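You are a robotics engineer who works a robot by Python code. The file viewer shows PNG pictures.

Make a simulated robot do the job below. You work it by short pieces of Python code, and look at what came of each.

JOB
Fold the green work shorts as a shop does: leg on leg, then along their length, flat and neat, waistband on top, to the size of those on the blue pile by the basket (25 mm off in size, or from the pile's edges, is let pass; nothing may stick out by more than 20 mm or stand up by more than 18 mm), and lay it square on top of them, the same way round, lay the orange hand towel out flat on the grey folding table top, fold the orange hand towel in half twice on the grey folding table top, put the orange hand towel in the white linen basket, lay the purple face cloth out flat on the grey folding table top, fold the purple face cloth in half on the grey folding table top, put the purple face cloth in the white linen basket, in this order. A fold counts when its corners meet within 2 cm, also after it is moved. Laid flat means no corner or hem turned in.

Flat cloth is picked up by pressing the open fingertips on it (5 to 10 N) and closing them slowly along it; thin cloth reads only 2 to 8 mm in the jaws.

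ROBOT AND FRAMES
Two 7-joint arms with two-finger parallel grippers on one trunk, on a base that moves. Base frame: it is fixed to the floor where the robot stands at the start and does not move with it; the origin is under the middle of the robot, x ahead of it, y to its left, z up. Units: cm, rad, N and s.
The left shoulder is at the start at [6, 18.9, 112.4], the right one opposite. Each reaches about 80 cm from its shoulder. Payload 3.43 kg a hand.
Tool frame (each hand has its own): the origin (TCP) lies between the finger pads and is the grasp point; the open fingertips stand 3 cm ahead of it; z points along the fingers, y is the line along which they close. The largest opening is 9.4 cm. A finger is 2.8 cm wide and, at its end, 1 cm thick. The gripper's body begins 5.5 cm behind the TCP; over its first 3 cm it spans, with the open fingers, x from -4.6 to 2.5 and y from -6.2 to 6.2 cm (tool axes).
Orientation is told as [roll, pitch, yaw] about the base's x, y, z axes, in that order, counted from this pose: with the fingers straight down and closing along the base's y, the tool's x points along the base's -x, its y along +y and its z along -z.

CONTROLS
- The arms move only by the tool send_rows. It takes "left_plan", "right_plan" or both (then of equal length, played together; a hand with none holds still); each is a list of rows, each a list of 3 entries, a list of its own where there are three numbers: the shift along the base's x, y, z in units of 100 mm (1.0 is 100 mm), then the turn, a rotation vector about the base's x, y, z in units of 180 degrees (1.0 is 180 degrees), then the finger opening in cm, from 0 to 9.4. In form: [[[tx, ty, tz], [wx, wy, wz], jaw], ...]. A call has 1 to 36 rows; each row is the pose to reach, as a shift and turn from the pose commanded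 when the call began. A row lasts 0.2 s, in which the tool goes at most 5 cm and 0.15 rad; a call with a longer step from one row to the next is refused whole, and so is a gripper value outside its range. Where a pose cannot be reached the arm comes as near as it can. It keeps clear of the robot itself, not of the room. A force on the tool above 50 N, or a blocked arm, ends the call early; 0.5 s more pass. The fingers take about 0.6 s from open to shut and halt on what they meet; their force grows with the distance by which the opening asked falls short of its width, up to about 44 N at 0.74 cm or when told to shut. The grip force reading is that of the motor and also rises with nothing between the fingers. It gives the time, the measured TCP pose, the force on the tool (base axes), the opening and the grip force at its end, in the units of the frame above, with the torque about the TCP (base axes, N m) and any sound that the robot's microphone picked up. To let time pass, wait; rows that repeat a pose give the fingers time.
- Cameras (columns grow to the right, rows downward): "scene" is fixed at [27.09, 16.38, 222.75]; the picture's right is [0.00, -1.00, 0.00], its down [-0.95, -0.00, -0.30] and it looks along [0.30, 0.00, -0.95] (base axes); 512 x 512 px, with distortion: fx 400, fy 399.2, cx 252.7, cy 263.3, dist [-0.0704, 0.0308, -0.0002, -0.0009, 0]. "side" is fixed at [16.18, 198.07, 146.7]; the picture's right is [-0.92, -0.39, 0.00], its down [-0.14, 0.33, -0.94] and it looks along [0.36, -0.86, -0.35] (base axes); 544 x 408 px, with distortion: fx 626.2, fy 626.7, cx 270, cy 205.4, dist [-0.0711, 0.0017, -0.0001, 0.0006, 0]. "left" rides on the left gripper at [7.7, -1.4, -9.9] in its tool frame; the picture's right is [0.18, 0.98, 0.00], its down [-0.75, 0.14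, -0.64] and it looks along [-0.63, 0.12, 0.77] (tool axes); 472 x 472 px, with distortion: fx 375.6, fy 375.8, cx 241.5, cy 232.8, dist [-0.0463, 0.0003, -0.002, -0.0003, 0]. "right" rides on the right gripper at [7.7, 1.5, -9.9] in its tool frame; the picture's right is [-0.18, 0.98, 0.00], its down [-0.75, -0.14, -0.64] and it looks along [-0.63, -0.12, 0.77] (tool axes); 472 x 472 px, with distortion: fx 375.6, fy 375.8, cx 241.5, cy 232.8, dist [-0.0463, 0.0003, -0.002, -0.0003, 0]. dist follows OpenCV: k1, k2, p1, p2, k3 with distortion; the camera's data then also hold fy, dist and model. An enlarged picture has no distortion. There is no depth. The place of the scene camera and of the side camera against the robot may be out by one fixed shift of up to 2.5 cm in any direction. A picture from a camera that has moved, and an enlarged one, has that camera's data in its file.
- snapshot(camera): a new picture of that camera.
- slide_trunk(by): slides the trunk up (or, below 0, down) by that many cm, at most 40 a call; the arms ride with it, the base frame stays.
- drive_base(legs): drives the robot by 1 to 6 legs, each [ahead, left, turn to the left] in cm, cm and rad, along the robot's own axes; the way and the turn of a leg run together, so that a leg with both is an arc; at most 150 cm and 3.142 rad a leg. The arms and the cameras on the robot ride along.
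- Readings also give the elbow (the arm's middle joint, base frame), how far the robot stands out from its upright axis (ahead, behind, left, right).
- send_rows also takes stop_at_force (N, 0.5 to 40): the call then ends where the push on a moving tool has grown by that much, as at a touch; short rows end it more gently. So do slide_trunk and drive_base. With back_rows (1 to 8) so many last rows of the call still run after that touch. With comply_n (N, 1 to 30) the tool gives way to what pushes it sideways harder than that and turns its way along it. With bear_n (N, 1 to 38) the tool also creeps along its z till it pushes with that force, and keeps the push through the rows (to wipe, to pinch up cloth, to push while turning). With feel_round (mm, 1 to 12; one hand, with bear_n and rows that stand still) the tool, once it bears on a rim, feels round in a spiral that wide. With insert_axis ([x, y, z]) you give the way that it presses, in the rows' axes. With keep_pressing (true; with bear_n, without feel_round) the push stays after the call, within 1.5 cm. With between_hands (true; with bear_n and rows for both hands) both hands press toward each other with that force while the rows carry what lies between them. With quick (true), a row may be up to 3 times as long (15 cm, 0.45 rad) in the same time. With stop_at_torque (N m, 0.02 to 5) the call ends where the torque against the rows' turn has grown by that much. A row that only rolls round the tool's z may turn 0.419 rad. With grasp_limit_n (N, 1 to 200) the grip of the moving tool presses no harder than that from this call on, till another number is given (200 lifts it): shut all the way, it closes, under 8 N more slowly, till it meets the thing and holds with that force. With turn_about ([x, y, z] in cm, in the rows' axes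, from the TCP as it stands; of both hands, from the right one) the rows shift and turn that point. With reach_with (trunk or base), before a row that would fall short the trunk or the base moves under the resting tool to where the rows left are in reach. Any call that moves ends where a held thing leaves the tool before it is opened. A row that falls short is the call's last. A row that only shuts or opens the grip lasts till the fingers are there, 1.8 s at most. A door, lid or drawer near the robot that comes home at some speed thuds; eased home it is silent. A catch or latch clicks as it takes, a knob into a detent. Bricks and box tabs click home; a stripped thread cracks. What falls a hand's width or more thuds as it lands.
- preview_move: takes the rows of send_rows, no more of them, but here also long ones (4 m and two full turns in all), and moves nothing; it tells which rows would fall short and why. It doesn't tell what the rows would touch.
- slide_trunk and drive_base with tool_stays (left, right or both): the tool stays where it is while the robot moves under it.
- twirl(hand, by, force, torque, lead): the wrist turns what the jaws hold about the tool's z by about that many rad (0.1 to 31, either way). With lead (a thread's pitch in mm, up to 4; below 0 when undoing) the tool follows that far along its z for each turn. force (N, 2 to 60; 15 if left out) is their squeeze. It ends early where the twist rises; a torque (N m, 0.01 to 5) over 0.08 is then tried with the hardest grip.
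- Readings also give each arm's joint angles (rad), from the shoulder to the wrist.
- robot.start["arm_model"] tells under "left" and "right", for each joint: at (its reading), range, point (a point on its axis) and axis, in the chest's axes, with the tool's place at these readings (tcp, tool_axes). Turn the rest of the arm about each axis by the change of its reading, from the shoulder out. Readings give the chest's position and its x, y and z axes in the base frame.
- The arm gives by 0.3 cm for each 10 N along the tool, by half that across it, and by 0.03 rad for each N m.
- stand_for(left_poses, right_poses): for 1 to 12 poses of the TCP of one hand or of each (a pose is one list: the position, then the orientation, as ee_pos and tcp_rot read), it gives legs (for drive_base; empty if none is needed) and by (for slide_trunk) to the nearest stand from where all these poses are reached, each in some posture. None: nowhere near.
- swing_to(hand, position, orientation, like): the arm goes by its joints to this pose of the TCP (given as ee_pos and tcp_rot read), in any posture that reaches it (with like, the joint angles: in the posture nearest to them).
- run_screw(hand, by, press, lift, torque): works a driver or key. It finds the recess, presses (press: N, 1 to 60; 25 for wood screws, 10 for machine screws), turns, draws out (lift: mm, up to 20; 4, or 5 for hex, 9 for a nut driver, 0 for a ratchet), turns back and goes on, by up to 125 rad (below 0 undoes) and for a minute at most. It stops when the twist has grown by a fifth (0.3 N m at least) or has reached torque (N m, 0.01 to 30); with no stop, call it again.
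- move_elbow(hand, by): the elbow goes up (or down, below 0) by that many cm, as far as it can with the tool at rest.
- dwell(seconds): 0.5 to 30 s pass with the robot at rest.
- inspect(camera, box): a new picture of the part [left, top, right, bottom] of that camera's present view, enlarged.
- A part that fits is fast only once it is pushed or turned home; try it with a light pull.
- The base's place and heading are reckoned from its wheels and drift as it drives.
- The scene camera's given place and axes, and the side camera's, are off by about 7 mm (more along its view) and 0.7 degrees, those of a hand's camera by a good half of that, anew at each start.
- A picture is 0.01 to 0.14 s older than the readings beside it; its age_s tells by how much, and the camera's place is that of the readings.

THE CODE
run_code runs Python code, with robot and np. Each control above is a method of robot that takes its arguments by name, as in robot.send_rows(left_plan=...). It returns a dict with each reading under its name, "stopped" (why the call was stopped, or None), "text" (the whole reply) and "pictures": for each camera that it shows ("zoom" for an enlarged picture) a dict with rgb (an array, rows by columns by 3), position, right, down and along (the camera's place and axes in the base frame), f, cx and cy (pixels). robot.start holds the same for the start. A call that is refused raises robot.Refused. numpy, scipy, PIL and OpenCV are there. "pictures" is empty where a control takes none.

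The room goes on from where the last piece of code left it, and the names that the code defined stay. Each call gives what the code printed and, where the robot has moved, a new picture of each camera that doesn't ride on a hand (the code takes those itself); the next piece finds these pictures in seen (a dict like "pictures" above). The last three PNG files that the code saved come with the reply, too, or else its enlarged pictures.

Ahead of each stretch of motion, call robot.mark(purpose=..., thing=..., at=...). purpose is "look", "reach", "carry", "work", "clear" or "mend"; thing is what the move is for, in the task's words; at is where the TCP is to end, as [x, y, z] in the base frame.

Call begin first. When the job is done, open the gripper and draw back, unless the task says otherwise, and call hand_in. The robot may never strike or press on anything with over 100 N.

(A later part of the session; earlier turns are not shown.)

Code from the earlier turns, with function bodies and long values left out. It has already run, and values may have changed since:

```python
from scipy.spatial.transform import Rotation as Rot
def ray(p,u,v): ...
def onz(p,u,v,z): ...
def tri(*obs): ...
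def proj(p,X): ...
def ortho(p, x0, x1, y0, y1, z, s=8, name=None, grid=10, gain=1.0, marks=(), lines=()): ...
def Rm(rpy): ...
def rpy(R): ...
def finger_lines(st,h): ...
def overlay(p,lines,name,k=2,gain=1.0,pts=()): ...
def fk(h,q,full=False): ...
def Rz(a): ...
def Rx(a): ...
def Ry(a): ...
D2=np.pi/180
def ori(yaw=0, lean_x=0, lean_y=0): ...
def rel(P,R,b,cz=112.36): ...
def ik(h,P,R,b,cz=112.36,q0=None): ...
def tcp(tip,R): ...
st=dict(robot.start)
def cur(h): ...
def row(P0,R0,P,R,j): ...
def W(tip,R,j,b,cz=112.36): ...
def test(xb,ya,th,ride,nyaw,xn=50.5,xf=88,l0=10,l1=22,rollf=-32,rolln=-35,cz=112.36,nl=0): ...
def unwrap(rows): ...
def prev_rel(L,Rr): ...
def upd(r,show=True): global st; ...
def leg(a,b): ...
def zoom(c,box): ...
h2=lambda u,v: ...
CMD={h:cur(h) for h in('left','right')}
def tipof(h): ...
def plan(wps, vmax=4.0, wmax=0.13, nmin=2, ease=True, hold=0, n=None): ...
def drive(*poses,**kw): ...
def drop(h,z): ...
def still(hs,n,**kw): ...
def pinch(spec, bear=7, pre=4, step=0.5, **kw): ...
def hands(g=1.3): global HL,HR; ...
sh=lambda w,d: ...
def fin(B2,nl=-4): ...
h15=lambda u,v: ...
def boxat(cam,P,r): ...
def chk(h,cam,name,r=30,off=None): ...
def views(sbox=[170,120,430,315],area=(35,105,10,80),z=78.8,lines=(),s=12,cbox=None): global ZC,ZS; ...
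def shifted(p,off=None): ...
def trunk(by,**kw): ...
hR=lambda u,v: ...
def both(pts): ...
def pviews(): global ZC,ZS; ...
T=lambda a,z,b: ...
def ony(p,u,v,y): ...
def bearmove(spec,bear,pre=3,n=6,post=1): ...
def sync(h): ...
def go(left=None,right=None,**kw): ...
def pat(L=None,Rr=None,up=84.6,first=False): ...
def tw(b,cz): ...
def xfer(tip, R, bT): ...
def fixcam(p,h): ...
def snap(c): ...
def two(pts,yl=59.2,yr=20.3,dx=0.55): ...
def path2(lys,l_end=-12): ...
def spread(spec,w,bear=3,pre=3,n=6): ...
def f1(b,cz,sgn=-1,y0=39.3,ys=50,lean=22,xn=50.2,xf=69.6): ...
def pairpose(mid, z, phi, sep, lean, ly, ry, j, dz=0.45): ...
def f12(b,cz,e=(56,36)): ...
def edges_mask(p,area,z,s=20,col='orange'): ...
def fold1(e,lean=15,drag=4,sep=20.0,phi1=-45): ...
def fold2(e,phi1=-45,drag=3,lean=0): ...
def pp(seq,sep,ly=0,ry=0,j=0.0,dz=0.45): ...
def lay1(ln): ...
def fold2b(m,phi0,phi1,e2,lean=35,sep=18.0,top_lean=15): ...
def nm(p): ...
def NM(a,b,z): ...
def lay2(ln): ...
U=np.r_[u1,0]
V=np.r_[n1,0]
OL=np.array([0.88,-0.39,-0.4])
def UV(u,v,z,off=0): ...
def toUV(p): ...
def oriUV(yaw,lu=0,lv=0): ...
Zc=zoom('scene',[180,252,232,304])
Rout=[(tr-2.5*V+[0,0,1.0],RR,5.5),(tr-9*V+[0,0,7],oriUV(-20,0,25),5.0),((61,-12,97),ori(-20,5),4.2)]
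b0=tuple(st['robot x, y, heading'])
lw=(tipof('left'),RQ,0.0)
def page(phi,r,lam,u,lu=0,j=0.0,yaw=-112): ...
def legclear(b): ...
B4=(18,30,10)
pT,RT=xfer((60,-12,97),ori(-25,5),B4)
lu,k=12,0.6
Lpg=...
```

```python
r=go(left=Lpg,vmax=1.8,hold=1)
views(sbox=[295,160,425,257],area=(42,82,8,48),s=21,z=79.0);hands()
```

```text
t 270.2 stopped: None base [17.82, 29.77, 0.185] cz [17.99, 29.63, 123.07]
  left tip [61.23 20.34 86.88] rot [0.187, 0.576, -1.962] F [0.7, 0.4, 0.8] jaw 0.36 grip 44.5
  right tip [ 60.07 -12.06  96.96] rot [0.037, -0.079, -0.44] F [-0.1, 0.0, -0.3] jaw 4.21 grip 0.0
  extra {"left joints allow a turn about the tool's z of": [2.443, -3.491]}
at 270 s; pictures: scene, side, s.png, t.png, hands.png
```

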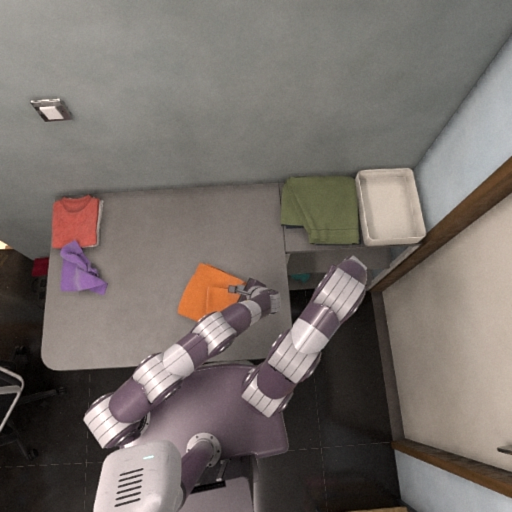

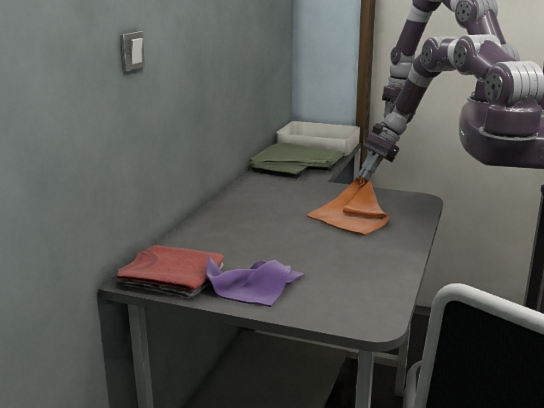

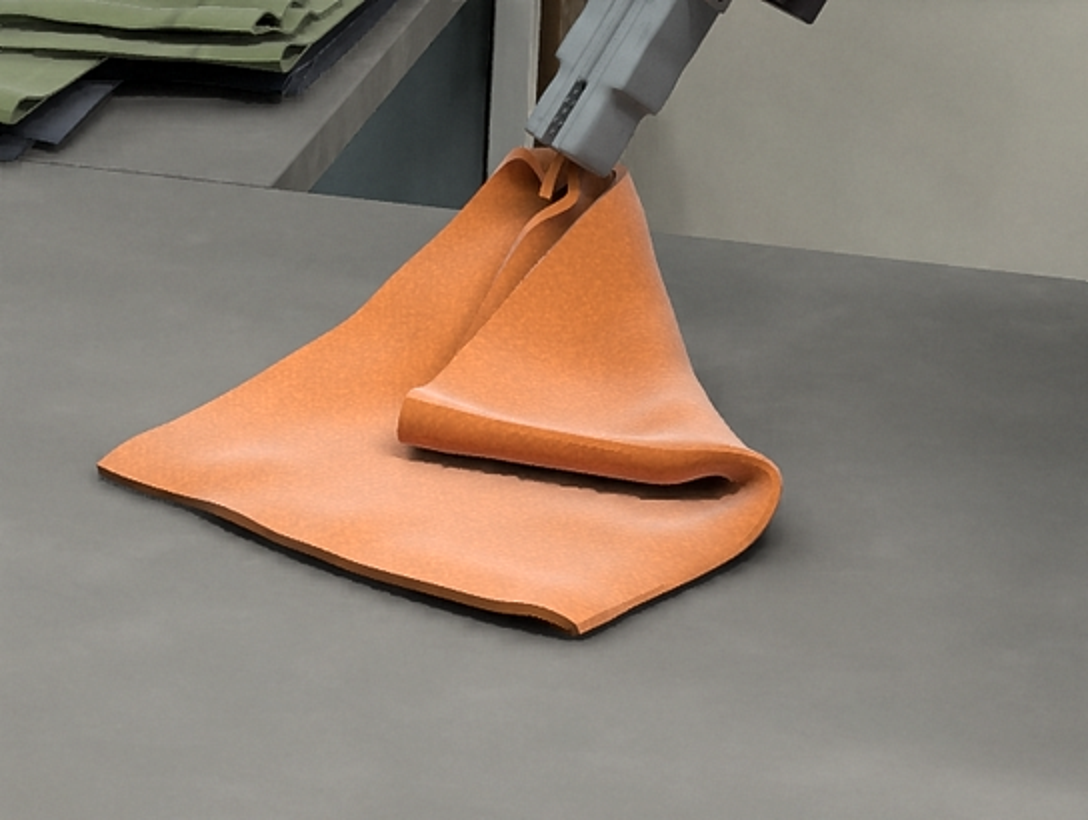

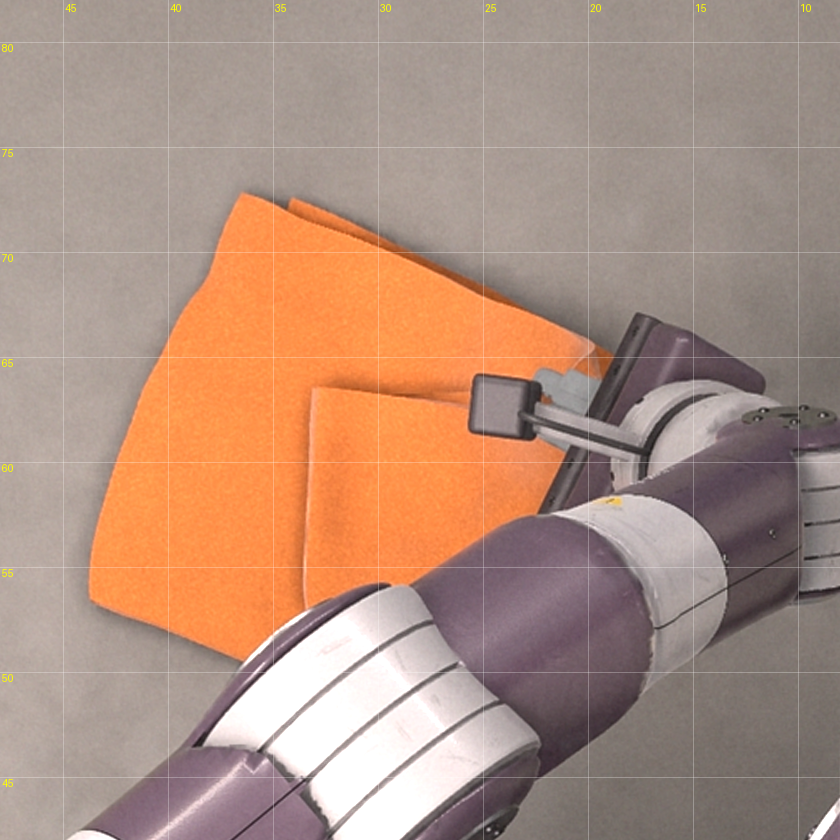

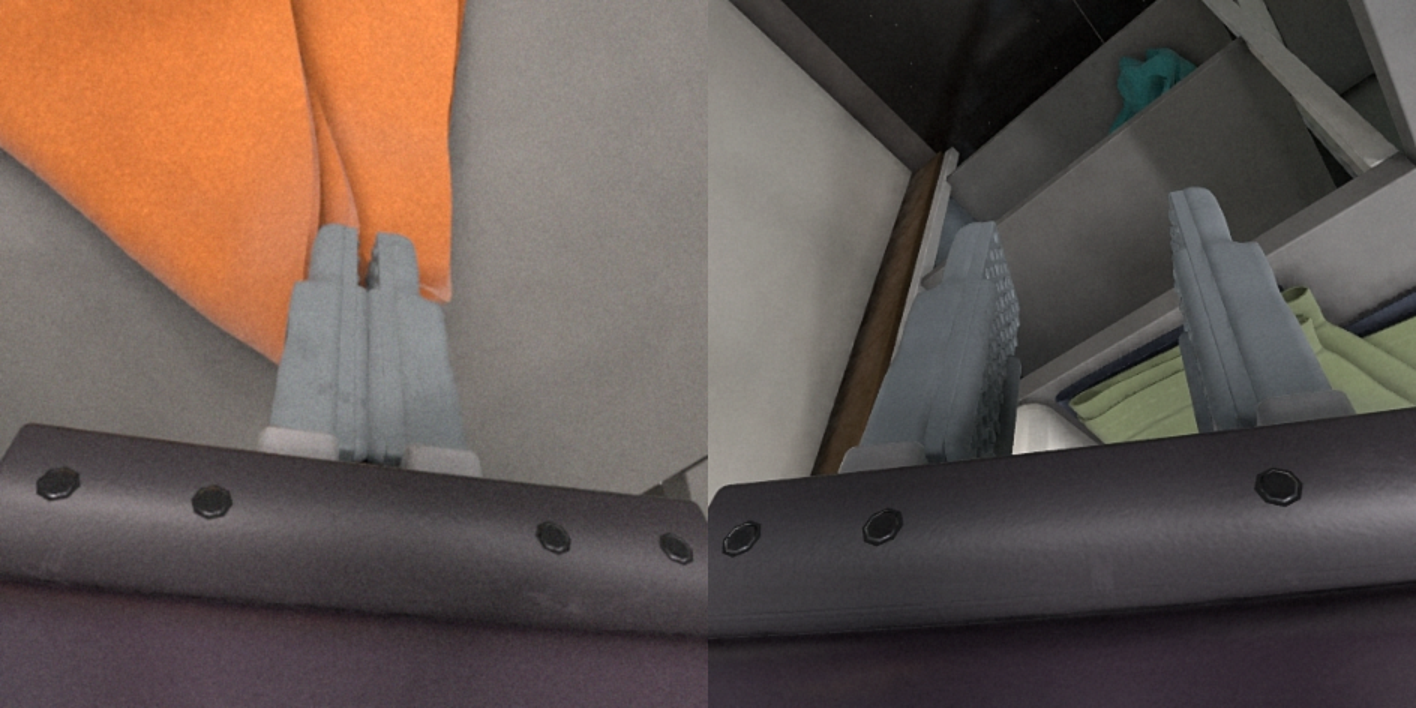

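```python
p0=CMD['left'][0]+3*CMD['left'][1][:,2];Rc=CMD['left'][1]
r=go(left=[(p0-2.8*V-0.2*U+[0,0,1.0],Rc,0.0)],vmax=1.0,hold=1)
views(sbox=[295,160,425,257],area=(42,82,8,48),s=21,z=79.0);hands()
```

```text
t 271.5 stopped: None base [17.82, 29.77, 0.185] cz [18.01, 29.63, 123.18]
  left tip [59.96 18.03 87.82] rot [0.189, 0.576, -1.962] F [0.6, 0.8, 0.9] jaw 0.36 grip 43.6
  right tip [ 60.07 -12.05  96.97] rot [0.037, -0.079, -0.44] F [0.1, 0.1, -0.2] jaw 4.21 grip 0.0
  extra {"left joints allow a turn about the tool's z of": [0.0, 0.0]}
at 271 s; pictures: scene, side, s.png, t.png, hands.png
```

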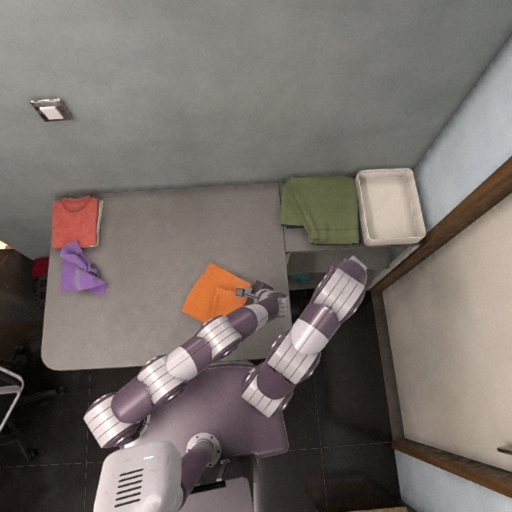

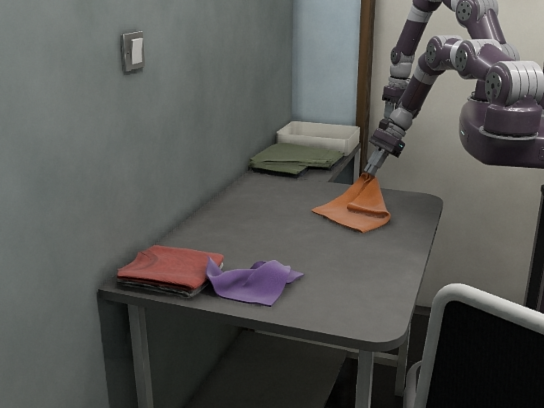

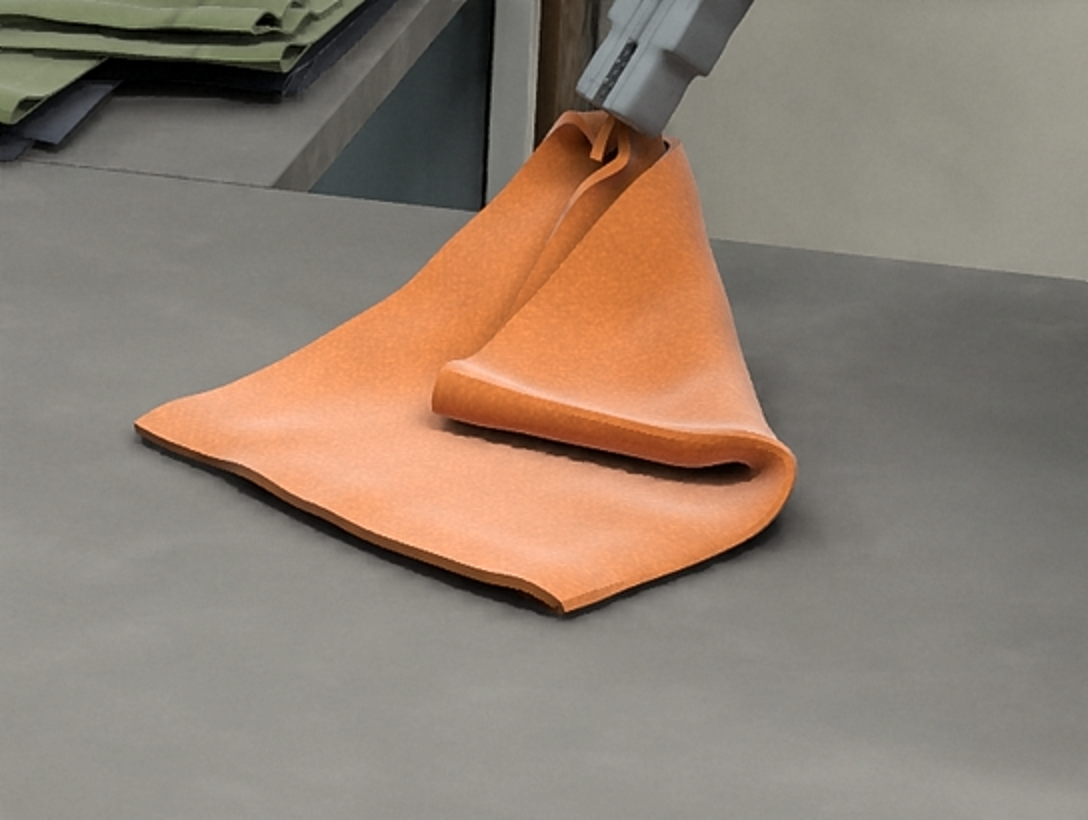

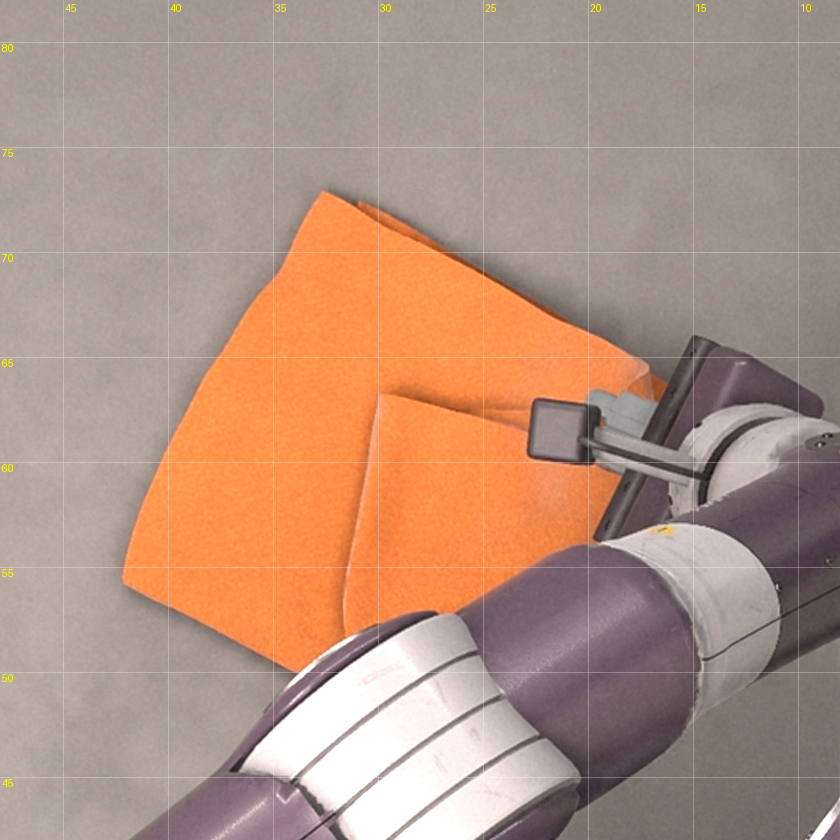

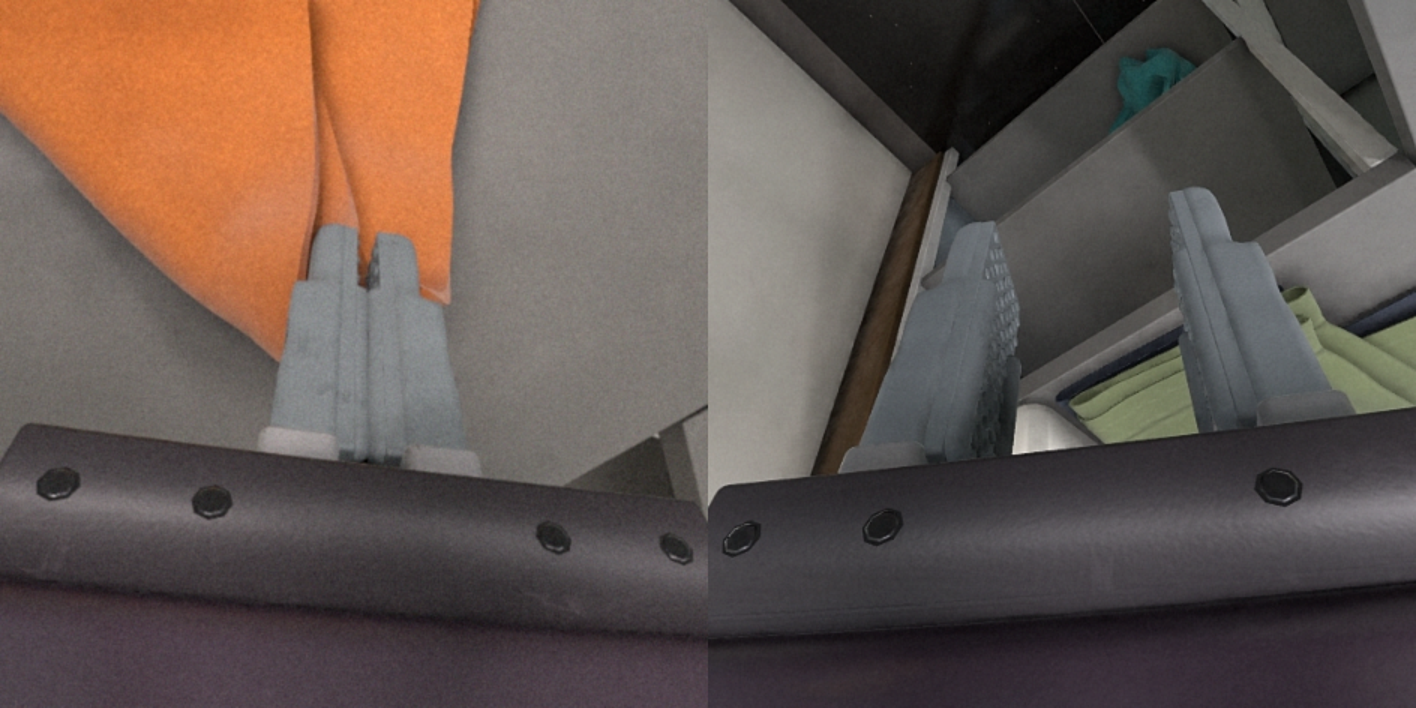

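```python
p0=CMD['left'][0]+3*CMD['left'][1][:,2]
Rc=oriUV(-112,14,24)
r=go(left=[(p0-1.5*V-0.5*U+[0,0,3.6],Rc,0.0)],vmax=1.0,hold=1)
views(sbox=[295,150,435,255],area=(42,82,8,48),s=21,z=79.0);hands()
```

```text
t 272.7 stopped: None base [17.82, 29.77, 0.185] cz [18.0, 29.63, 123.18]
  left tip [59.09 16.62 91.47] rot [0.23, 0.43, -1.956] F [0.3, 0.6, 0.6] jaw 0.36 grip 43.8
  right tip [ 60.06 -12.06  96.97] rot [0.037, -0.079, -0.44] F [-0.1, 0.0, -0.3] jaw 4.21 grip 0.1
  extra {"left joints allow a turn about the tool's z of": [2.443, -3.491]}
at 273 s; pictures: scene, side, s.png, t.png, hands.png
```

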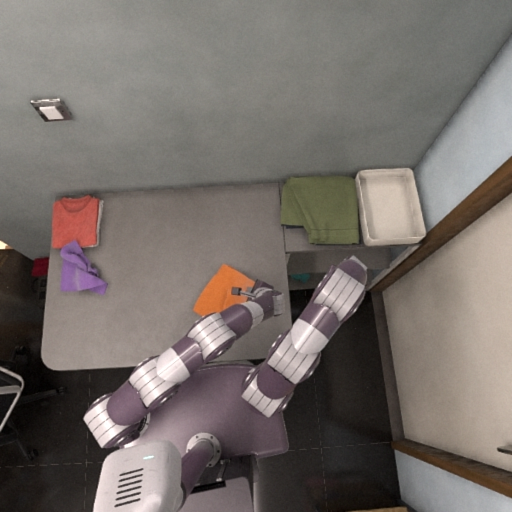

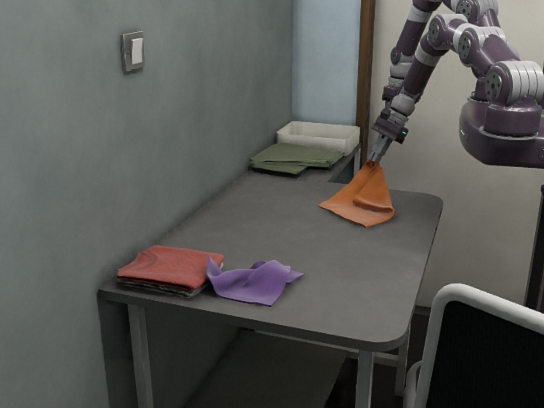

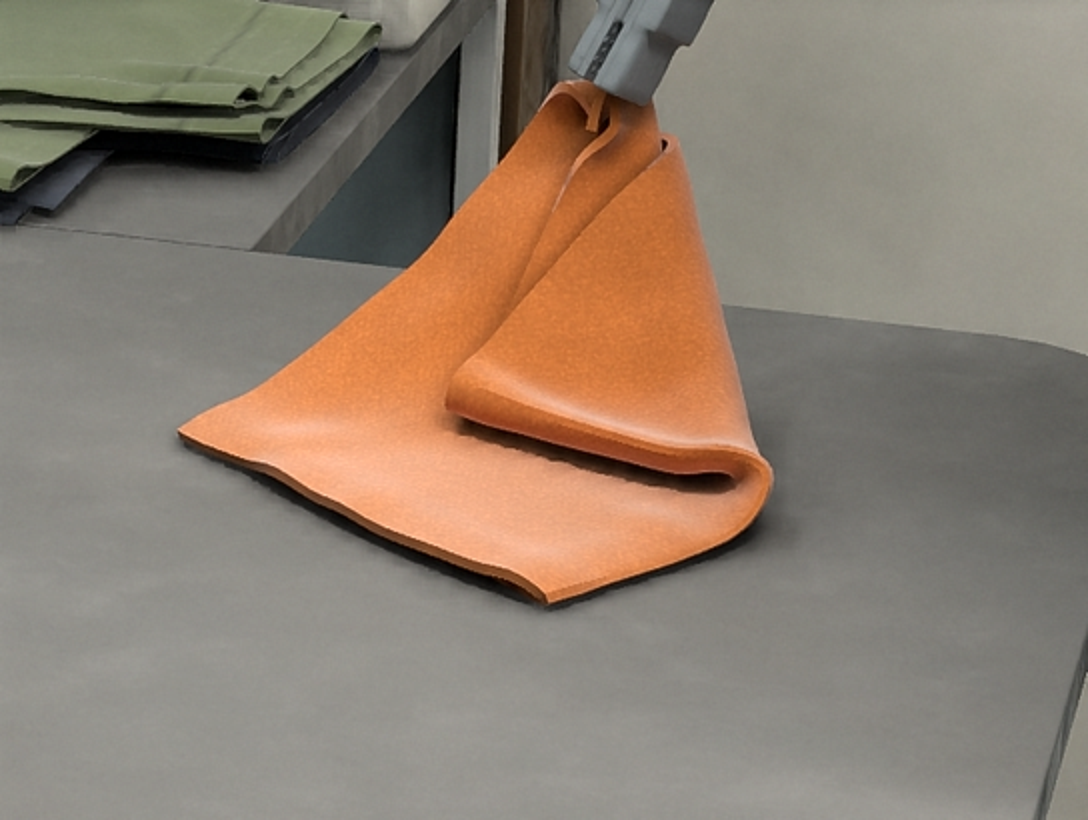

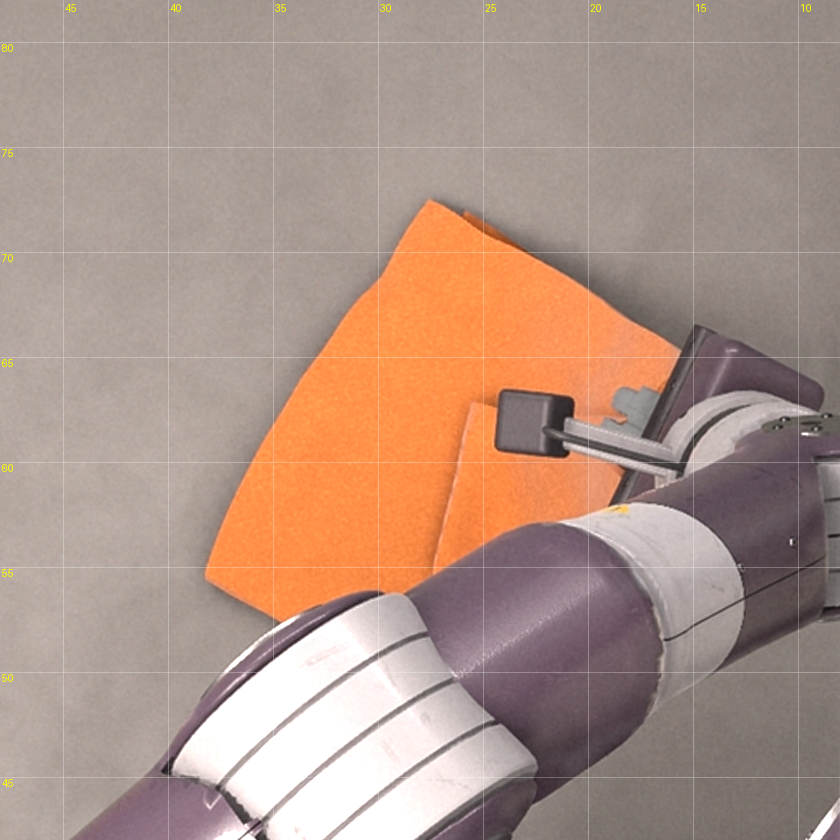

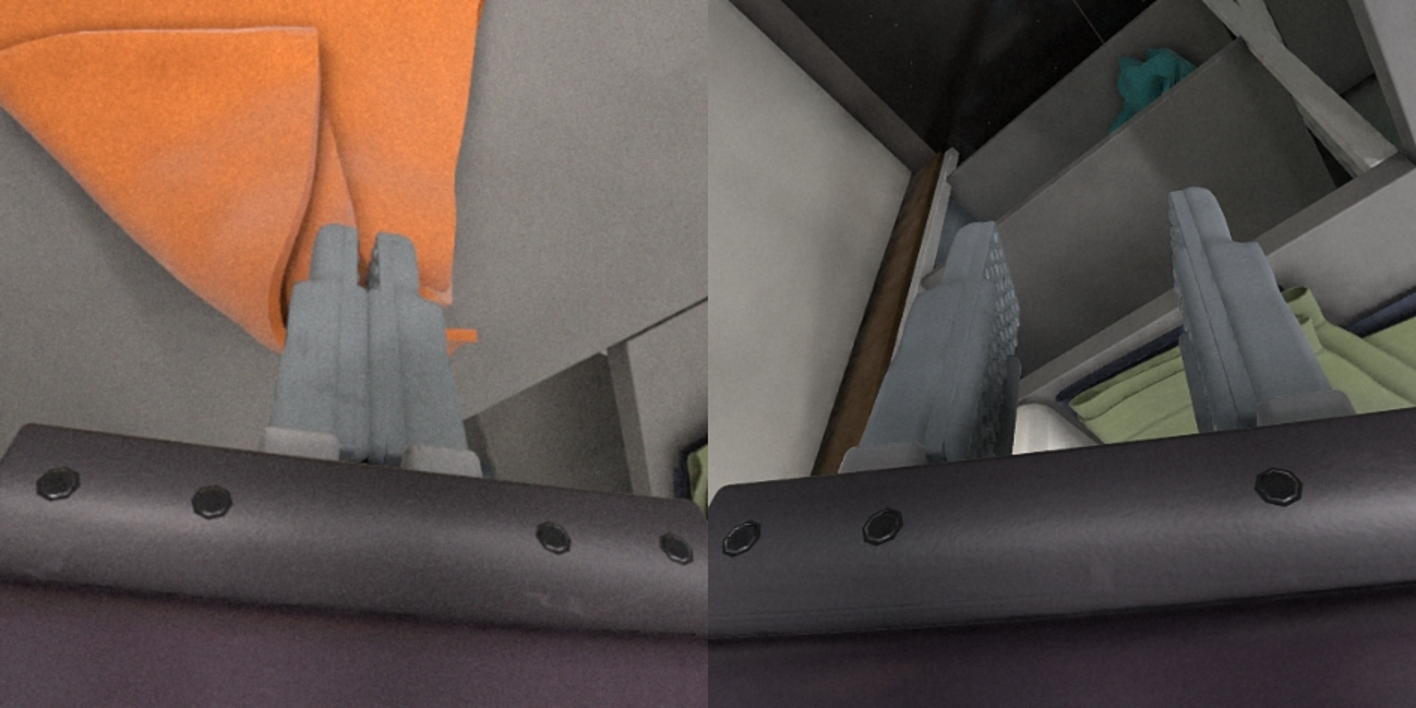

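```python
lw=(tipof('left'),CMD['left'][1],0.0);b0=tuple(st['robot x, y, heading'])
def oriH(yaw,hd,lean):
    # fingers lean toward heading hd (deg)
    return Rot.from_rotvec(np.array([np.sin(hd*D2),-np.cos(hd*D2),0])*lean*D2).as_matrix()@ori(yaw)
print(CMD['left'][1][:,2],oriH(-112,40,28)[:,2])
for b in [(14,14,8),(14,10,8),(14,6,10),(13,14,0)]:
    bb=(b[0],b[1],b[2]*D2)
    for ln in (45,35,25):
        L=[lw,((58,13,87.5),oriH(-117,42,(ln+28)/2),0),((56.5,9.5,82.5),oriH(-122,45,ln),0),((55,6.5,82.5),oriH(-122,45,ln),0),((62,19,90),oriH(-122,45,25),0),((68,31,78.6),ori(-122),0)]
        print(b,round(legclear(bb),1),ln,prev_rel([W(*w,bb,123.1) for w in L],None)[:120])
```

```text
[ 0.36  0.29 -0.89] [ 0.36  0.3  -0.88]
(14, 14, 8) 5.9 45 every row is in reach
(14, 14, 8) 5.9 35 every row is in reach
(14, 14, 8) 5.9 25 every row is in reach
(14, 10, 8) 6.5 45 every row is in reach
(14, 10, 8) 6.5 35 every row is in reach
(14, 10, 8) 6.5 25 every row is in reach
(14, 6, 10) 6.8 45 every row is in reach
(14, 6, 10) 6.8 35 every row is in reach
(14, 6, 10) 6.8 25 every row is in reach
(13, 14, 0) 8.5 45 every row is in reach
(13, 14, 0) 8.5 35 every row is in reach
(13, 14, 0) 8.5 25 every row is in reach
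at 273 s; pictures: scene, side
```

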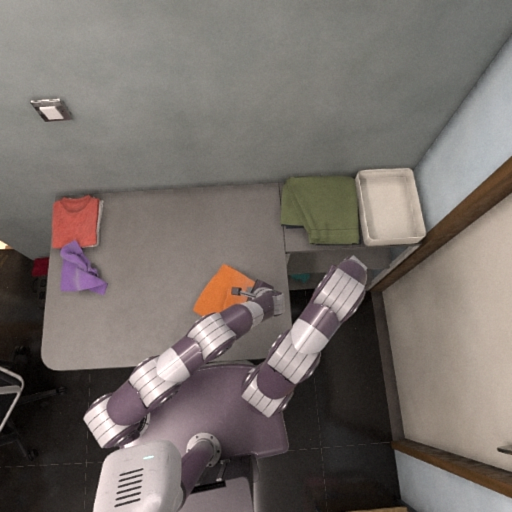

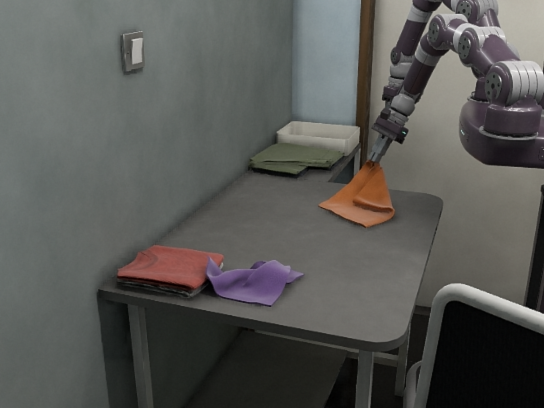

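```python
r=drive((13.8,27,9),(14,14,8),tool_stays='left')
r=go(left=[((58.3,14,87.5),oriH(-117,42,34),0),((57.2,10.8,83.0),oriH(-122,45,40),0)],vmax=1.5,hold=1)
views(sbox=[305,160,435,258],area=(40,80,0,42),s=21,z=79.0);hands()
```

```text
t 277.7 stopped: None base [13.79, 14.35, 0.133] cz [13.99, 13.96, 123.14]
  left tip [59.1  16.68 91.51] rot [0.229, 0.428, -1.96] F [0.5, 0.7, 0.4] jaw 0.36 grip 44.0
  right tip [ 54.06 -29.64  96.98] rot [0.037, -0.079, -0.485] F [0.0, 0.0, -0.3] jaw 4.21 grip 0.0
t 280.1 stopped: None base [13.79, 14.35, 0.133] cz [13.97, 13.88, 123.13]
  left tip [57.17 10.81 82.95] rot [0.19, 0.674, -2.058] F [0.5, 0.9, 0.8] jaw 0.36 grip 44.1
  right tip [ 54.05 -29.72  96.97] rot [0.037, -0.079, -0.487] F [0.2, 0.0, -0.1] jaw 4.21 grip 0.1
  extra {"left joints allow a turn about the tool's z of": [2.618, -3.491]}
at 280 s; pictures: scene, side, s.png, t.png, hands.png
```

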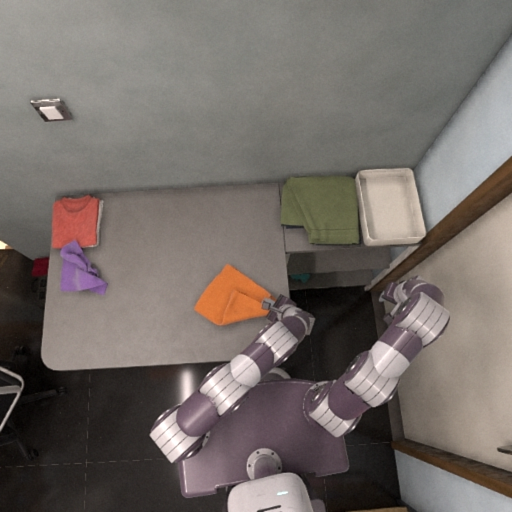

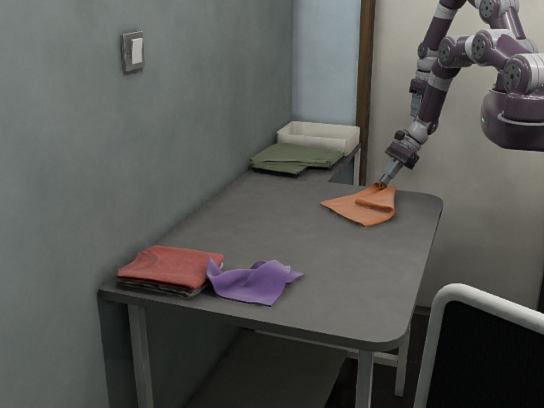

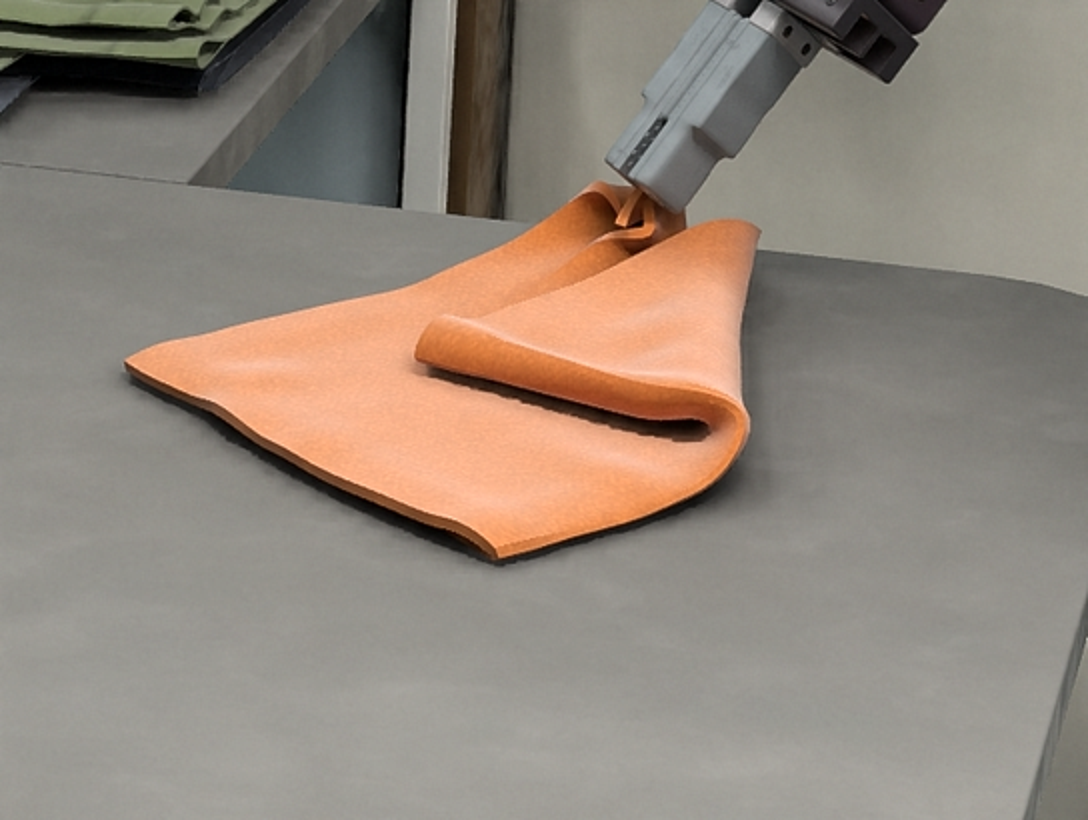

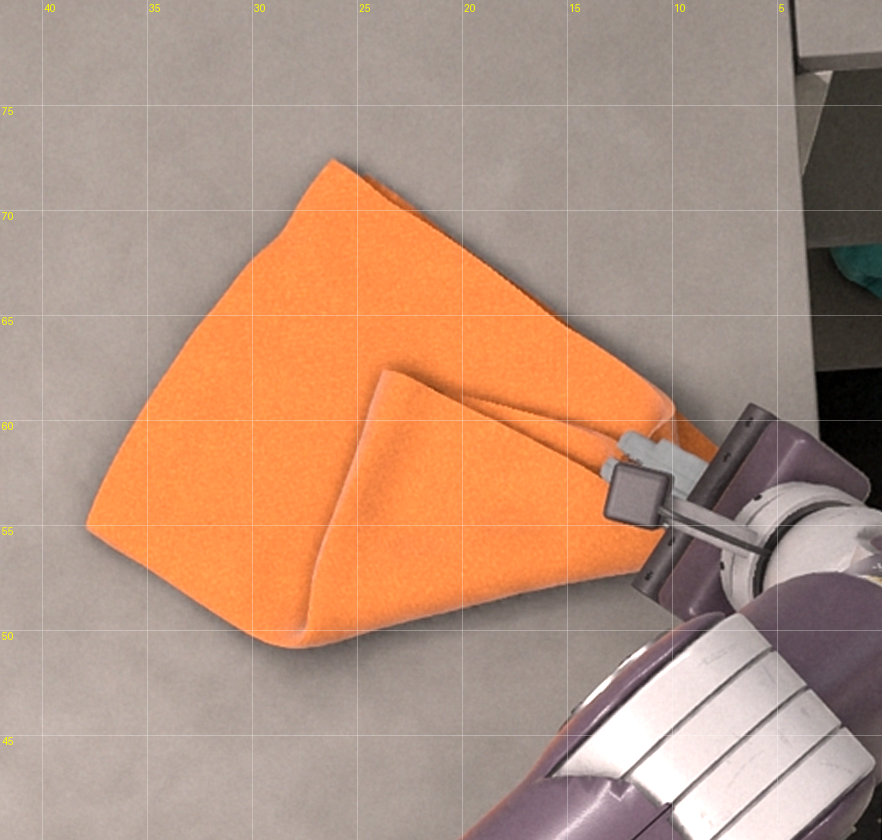

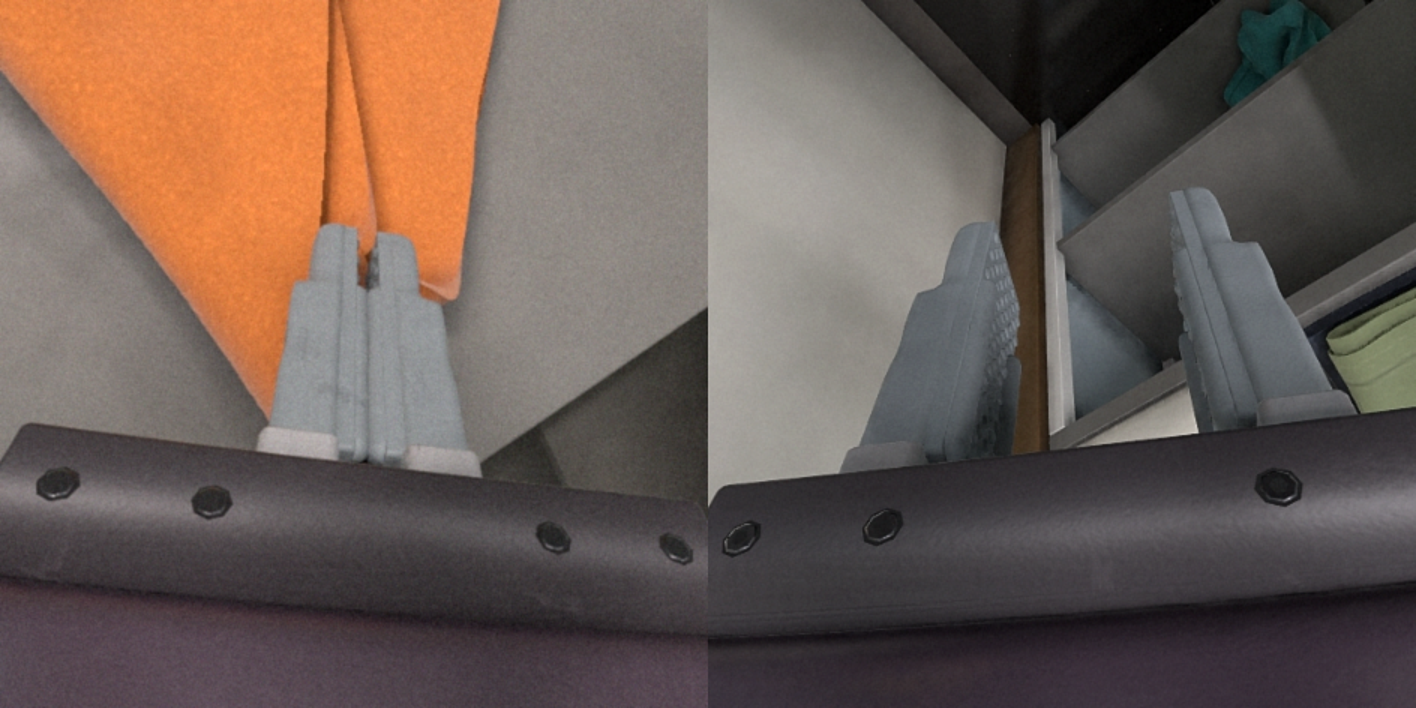

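```python
r=go(left=[((57.4,10.6,87.0),oriH(-122,45,40),0)],vmax=1.2,hold=1)
views(sbox=[305,160,435,258],area=(40,80,0,42),s=21,z=79.0)
def corners12(name='c.png',box=(205,250,255,300)):
    global Zc
    Zc=zoom('scene',box);overlay(Zc,[],name,k=2,gain=1.1)
corners12()
```

```text
t 281.2 stopped: None base [13.79, 14.35, 0.133] cz [13.96, 13.89, 123.13]
  left tip [57.32 10.6  86.94] rot [0.19, 0.672, -2.057] F [0.6, 0.2, 0.6] jaw 0.36 grip 43.9
  right tip [ 54.04 -29.72  96.97] rot [0.037, -0.079, -0.487] F [-0.2, 0.1, -0.1] jaw 4.21 grip 0.0
  extra {"left joints allow a turn about the tool's z of": [2.618, -3.491]}
at 281 s; pictures: scene, side, s.png, t.png, c.png
```

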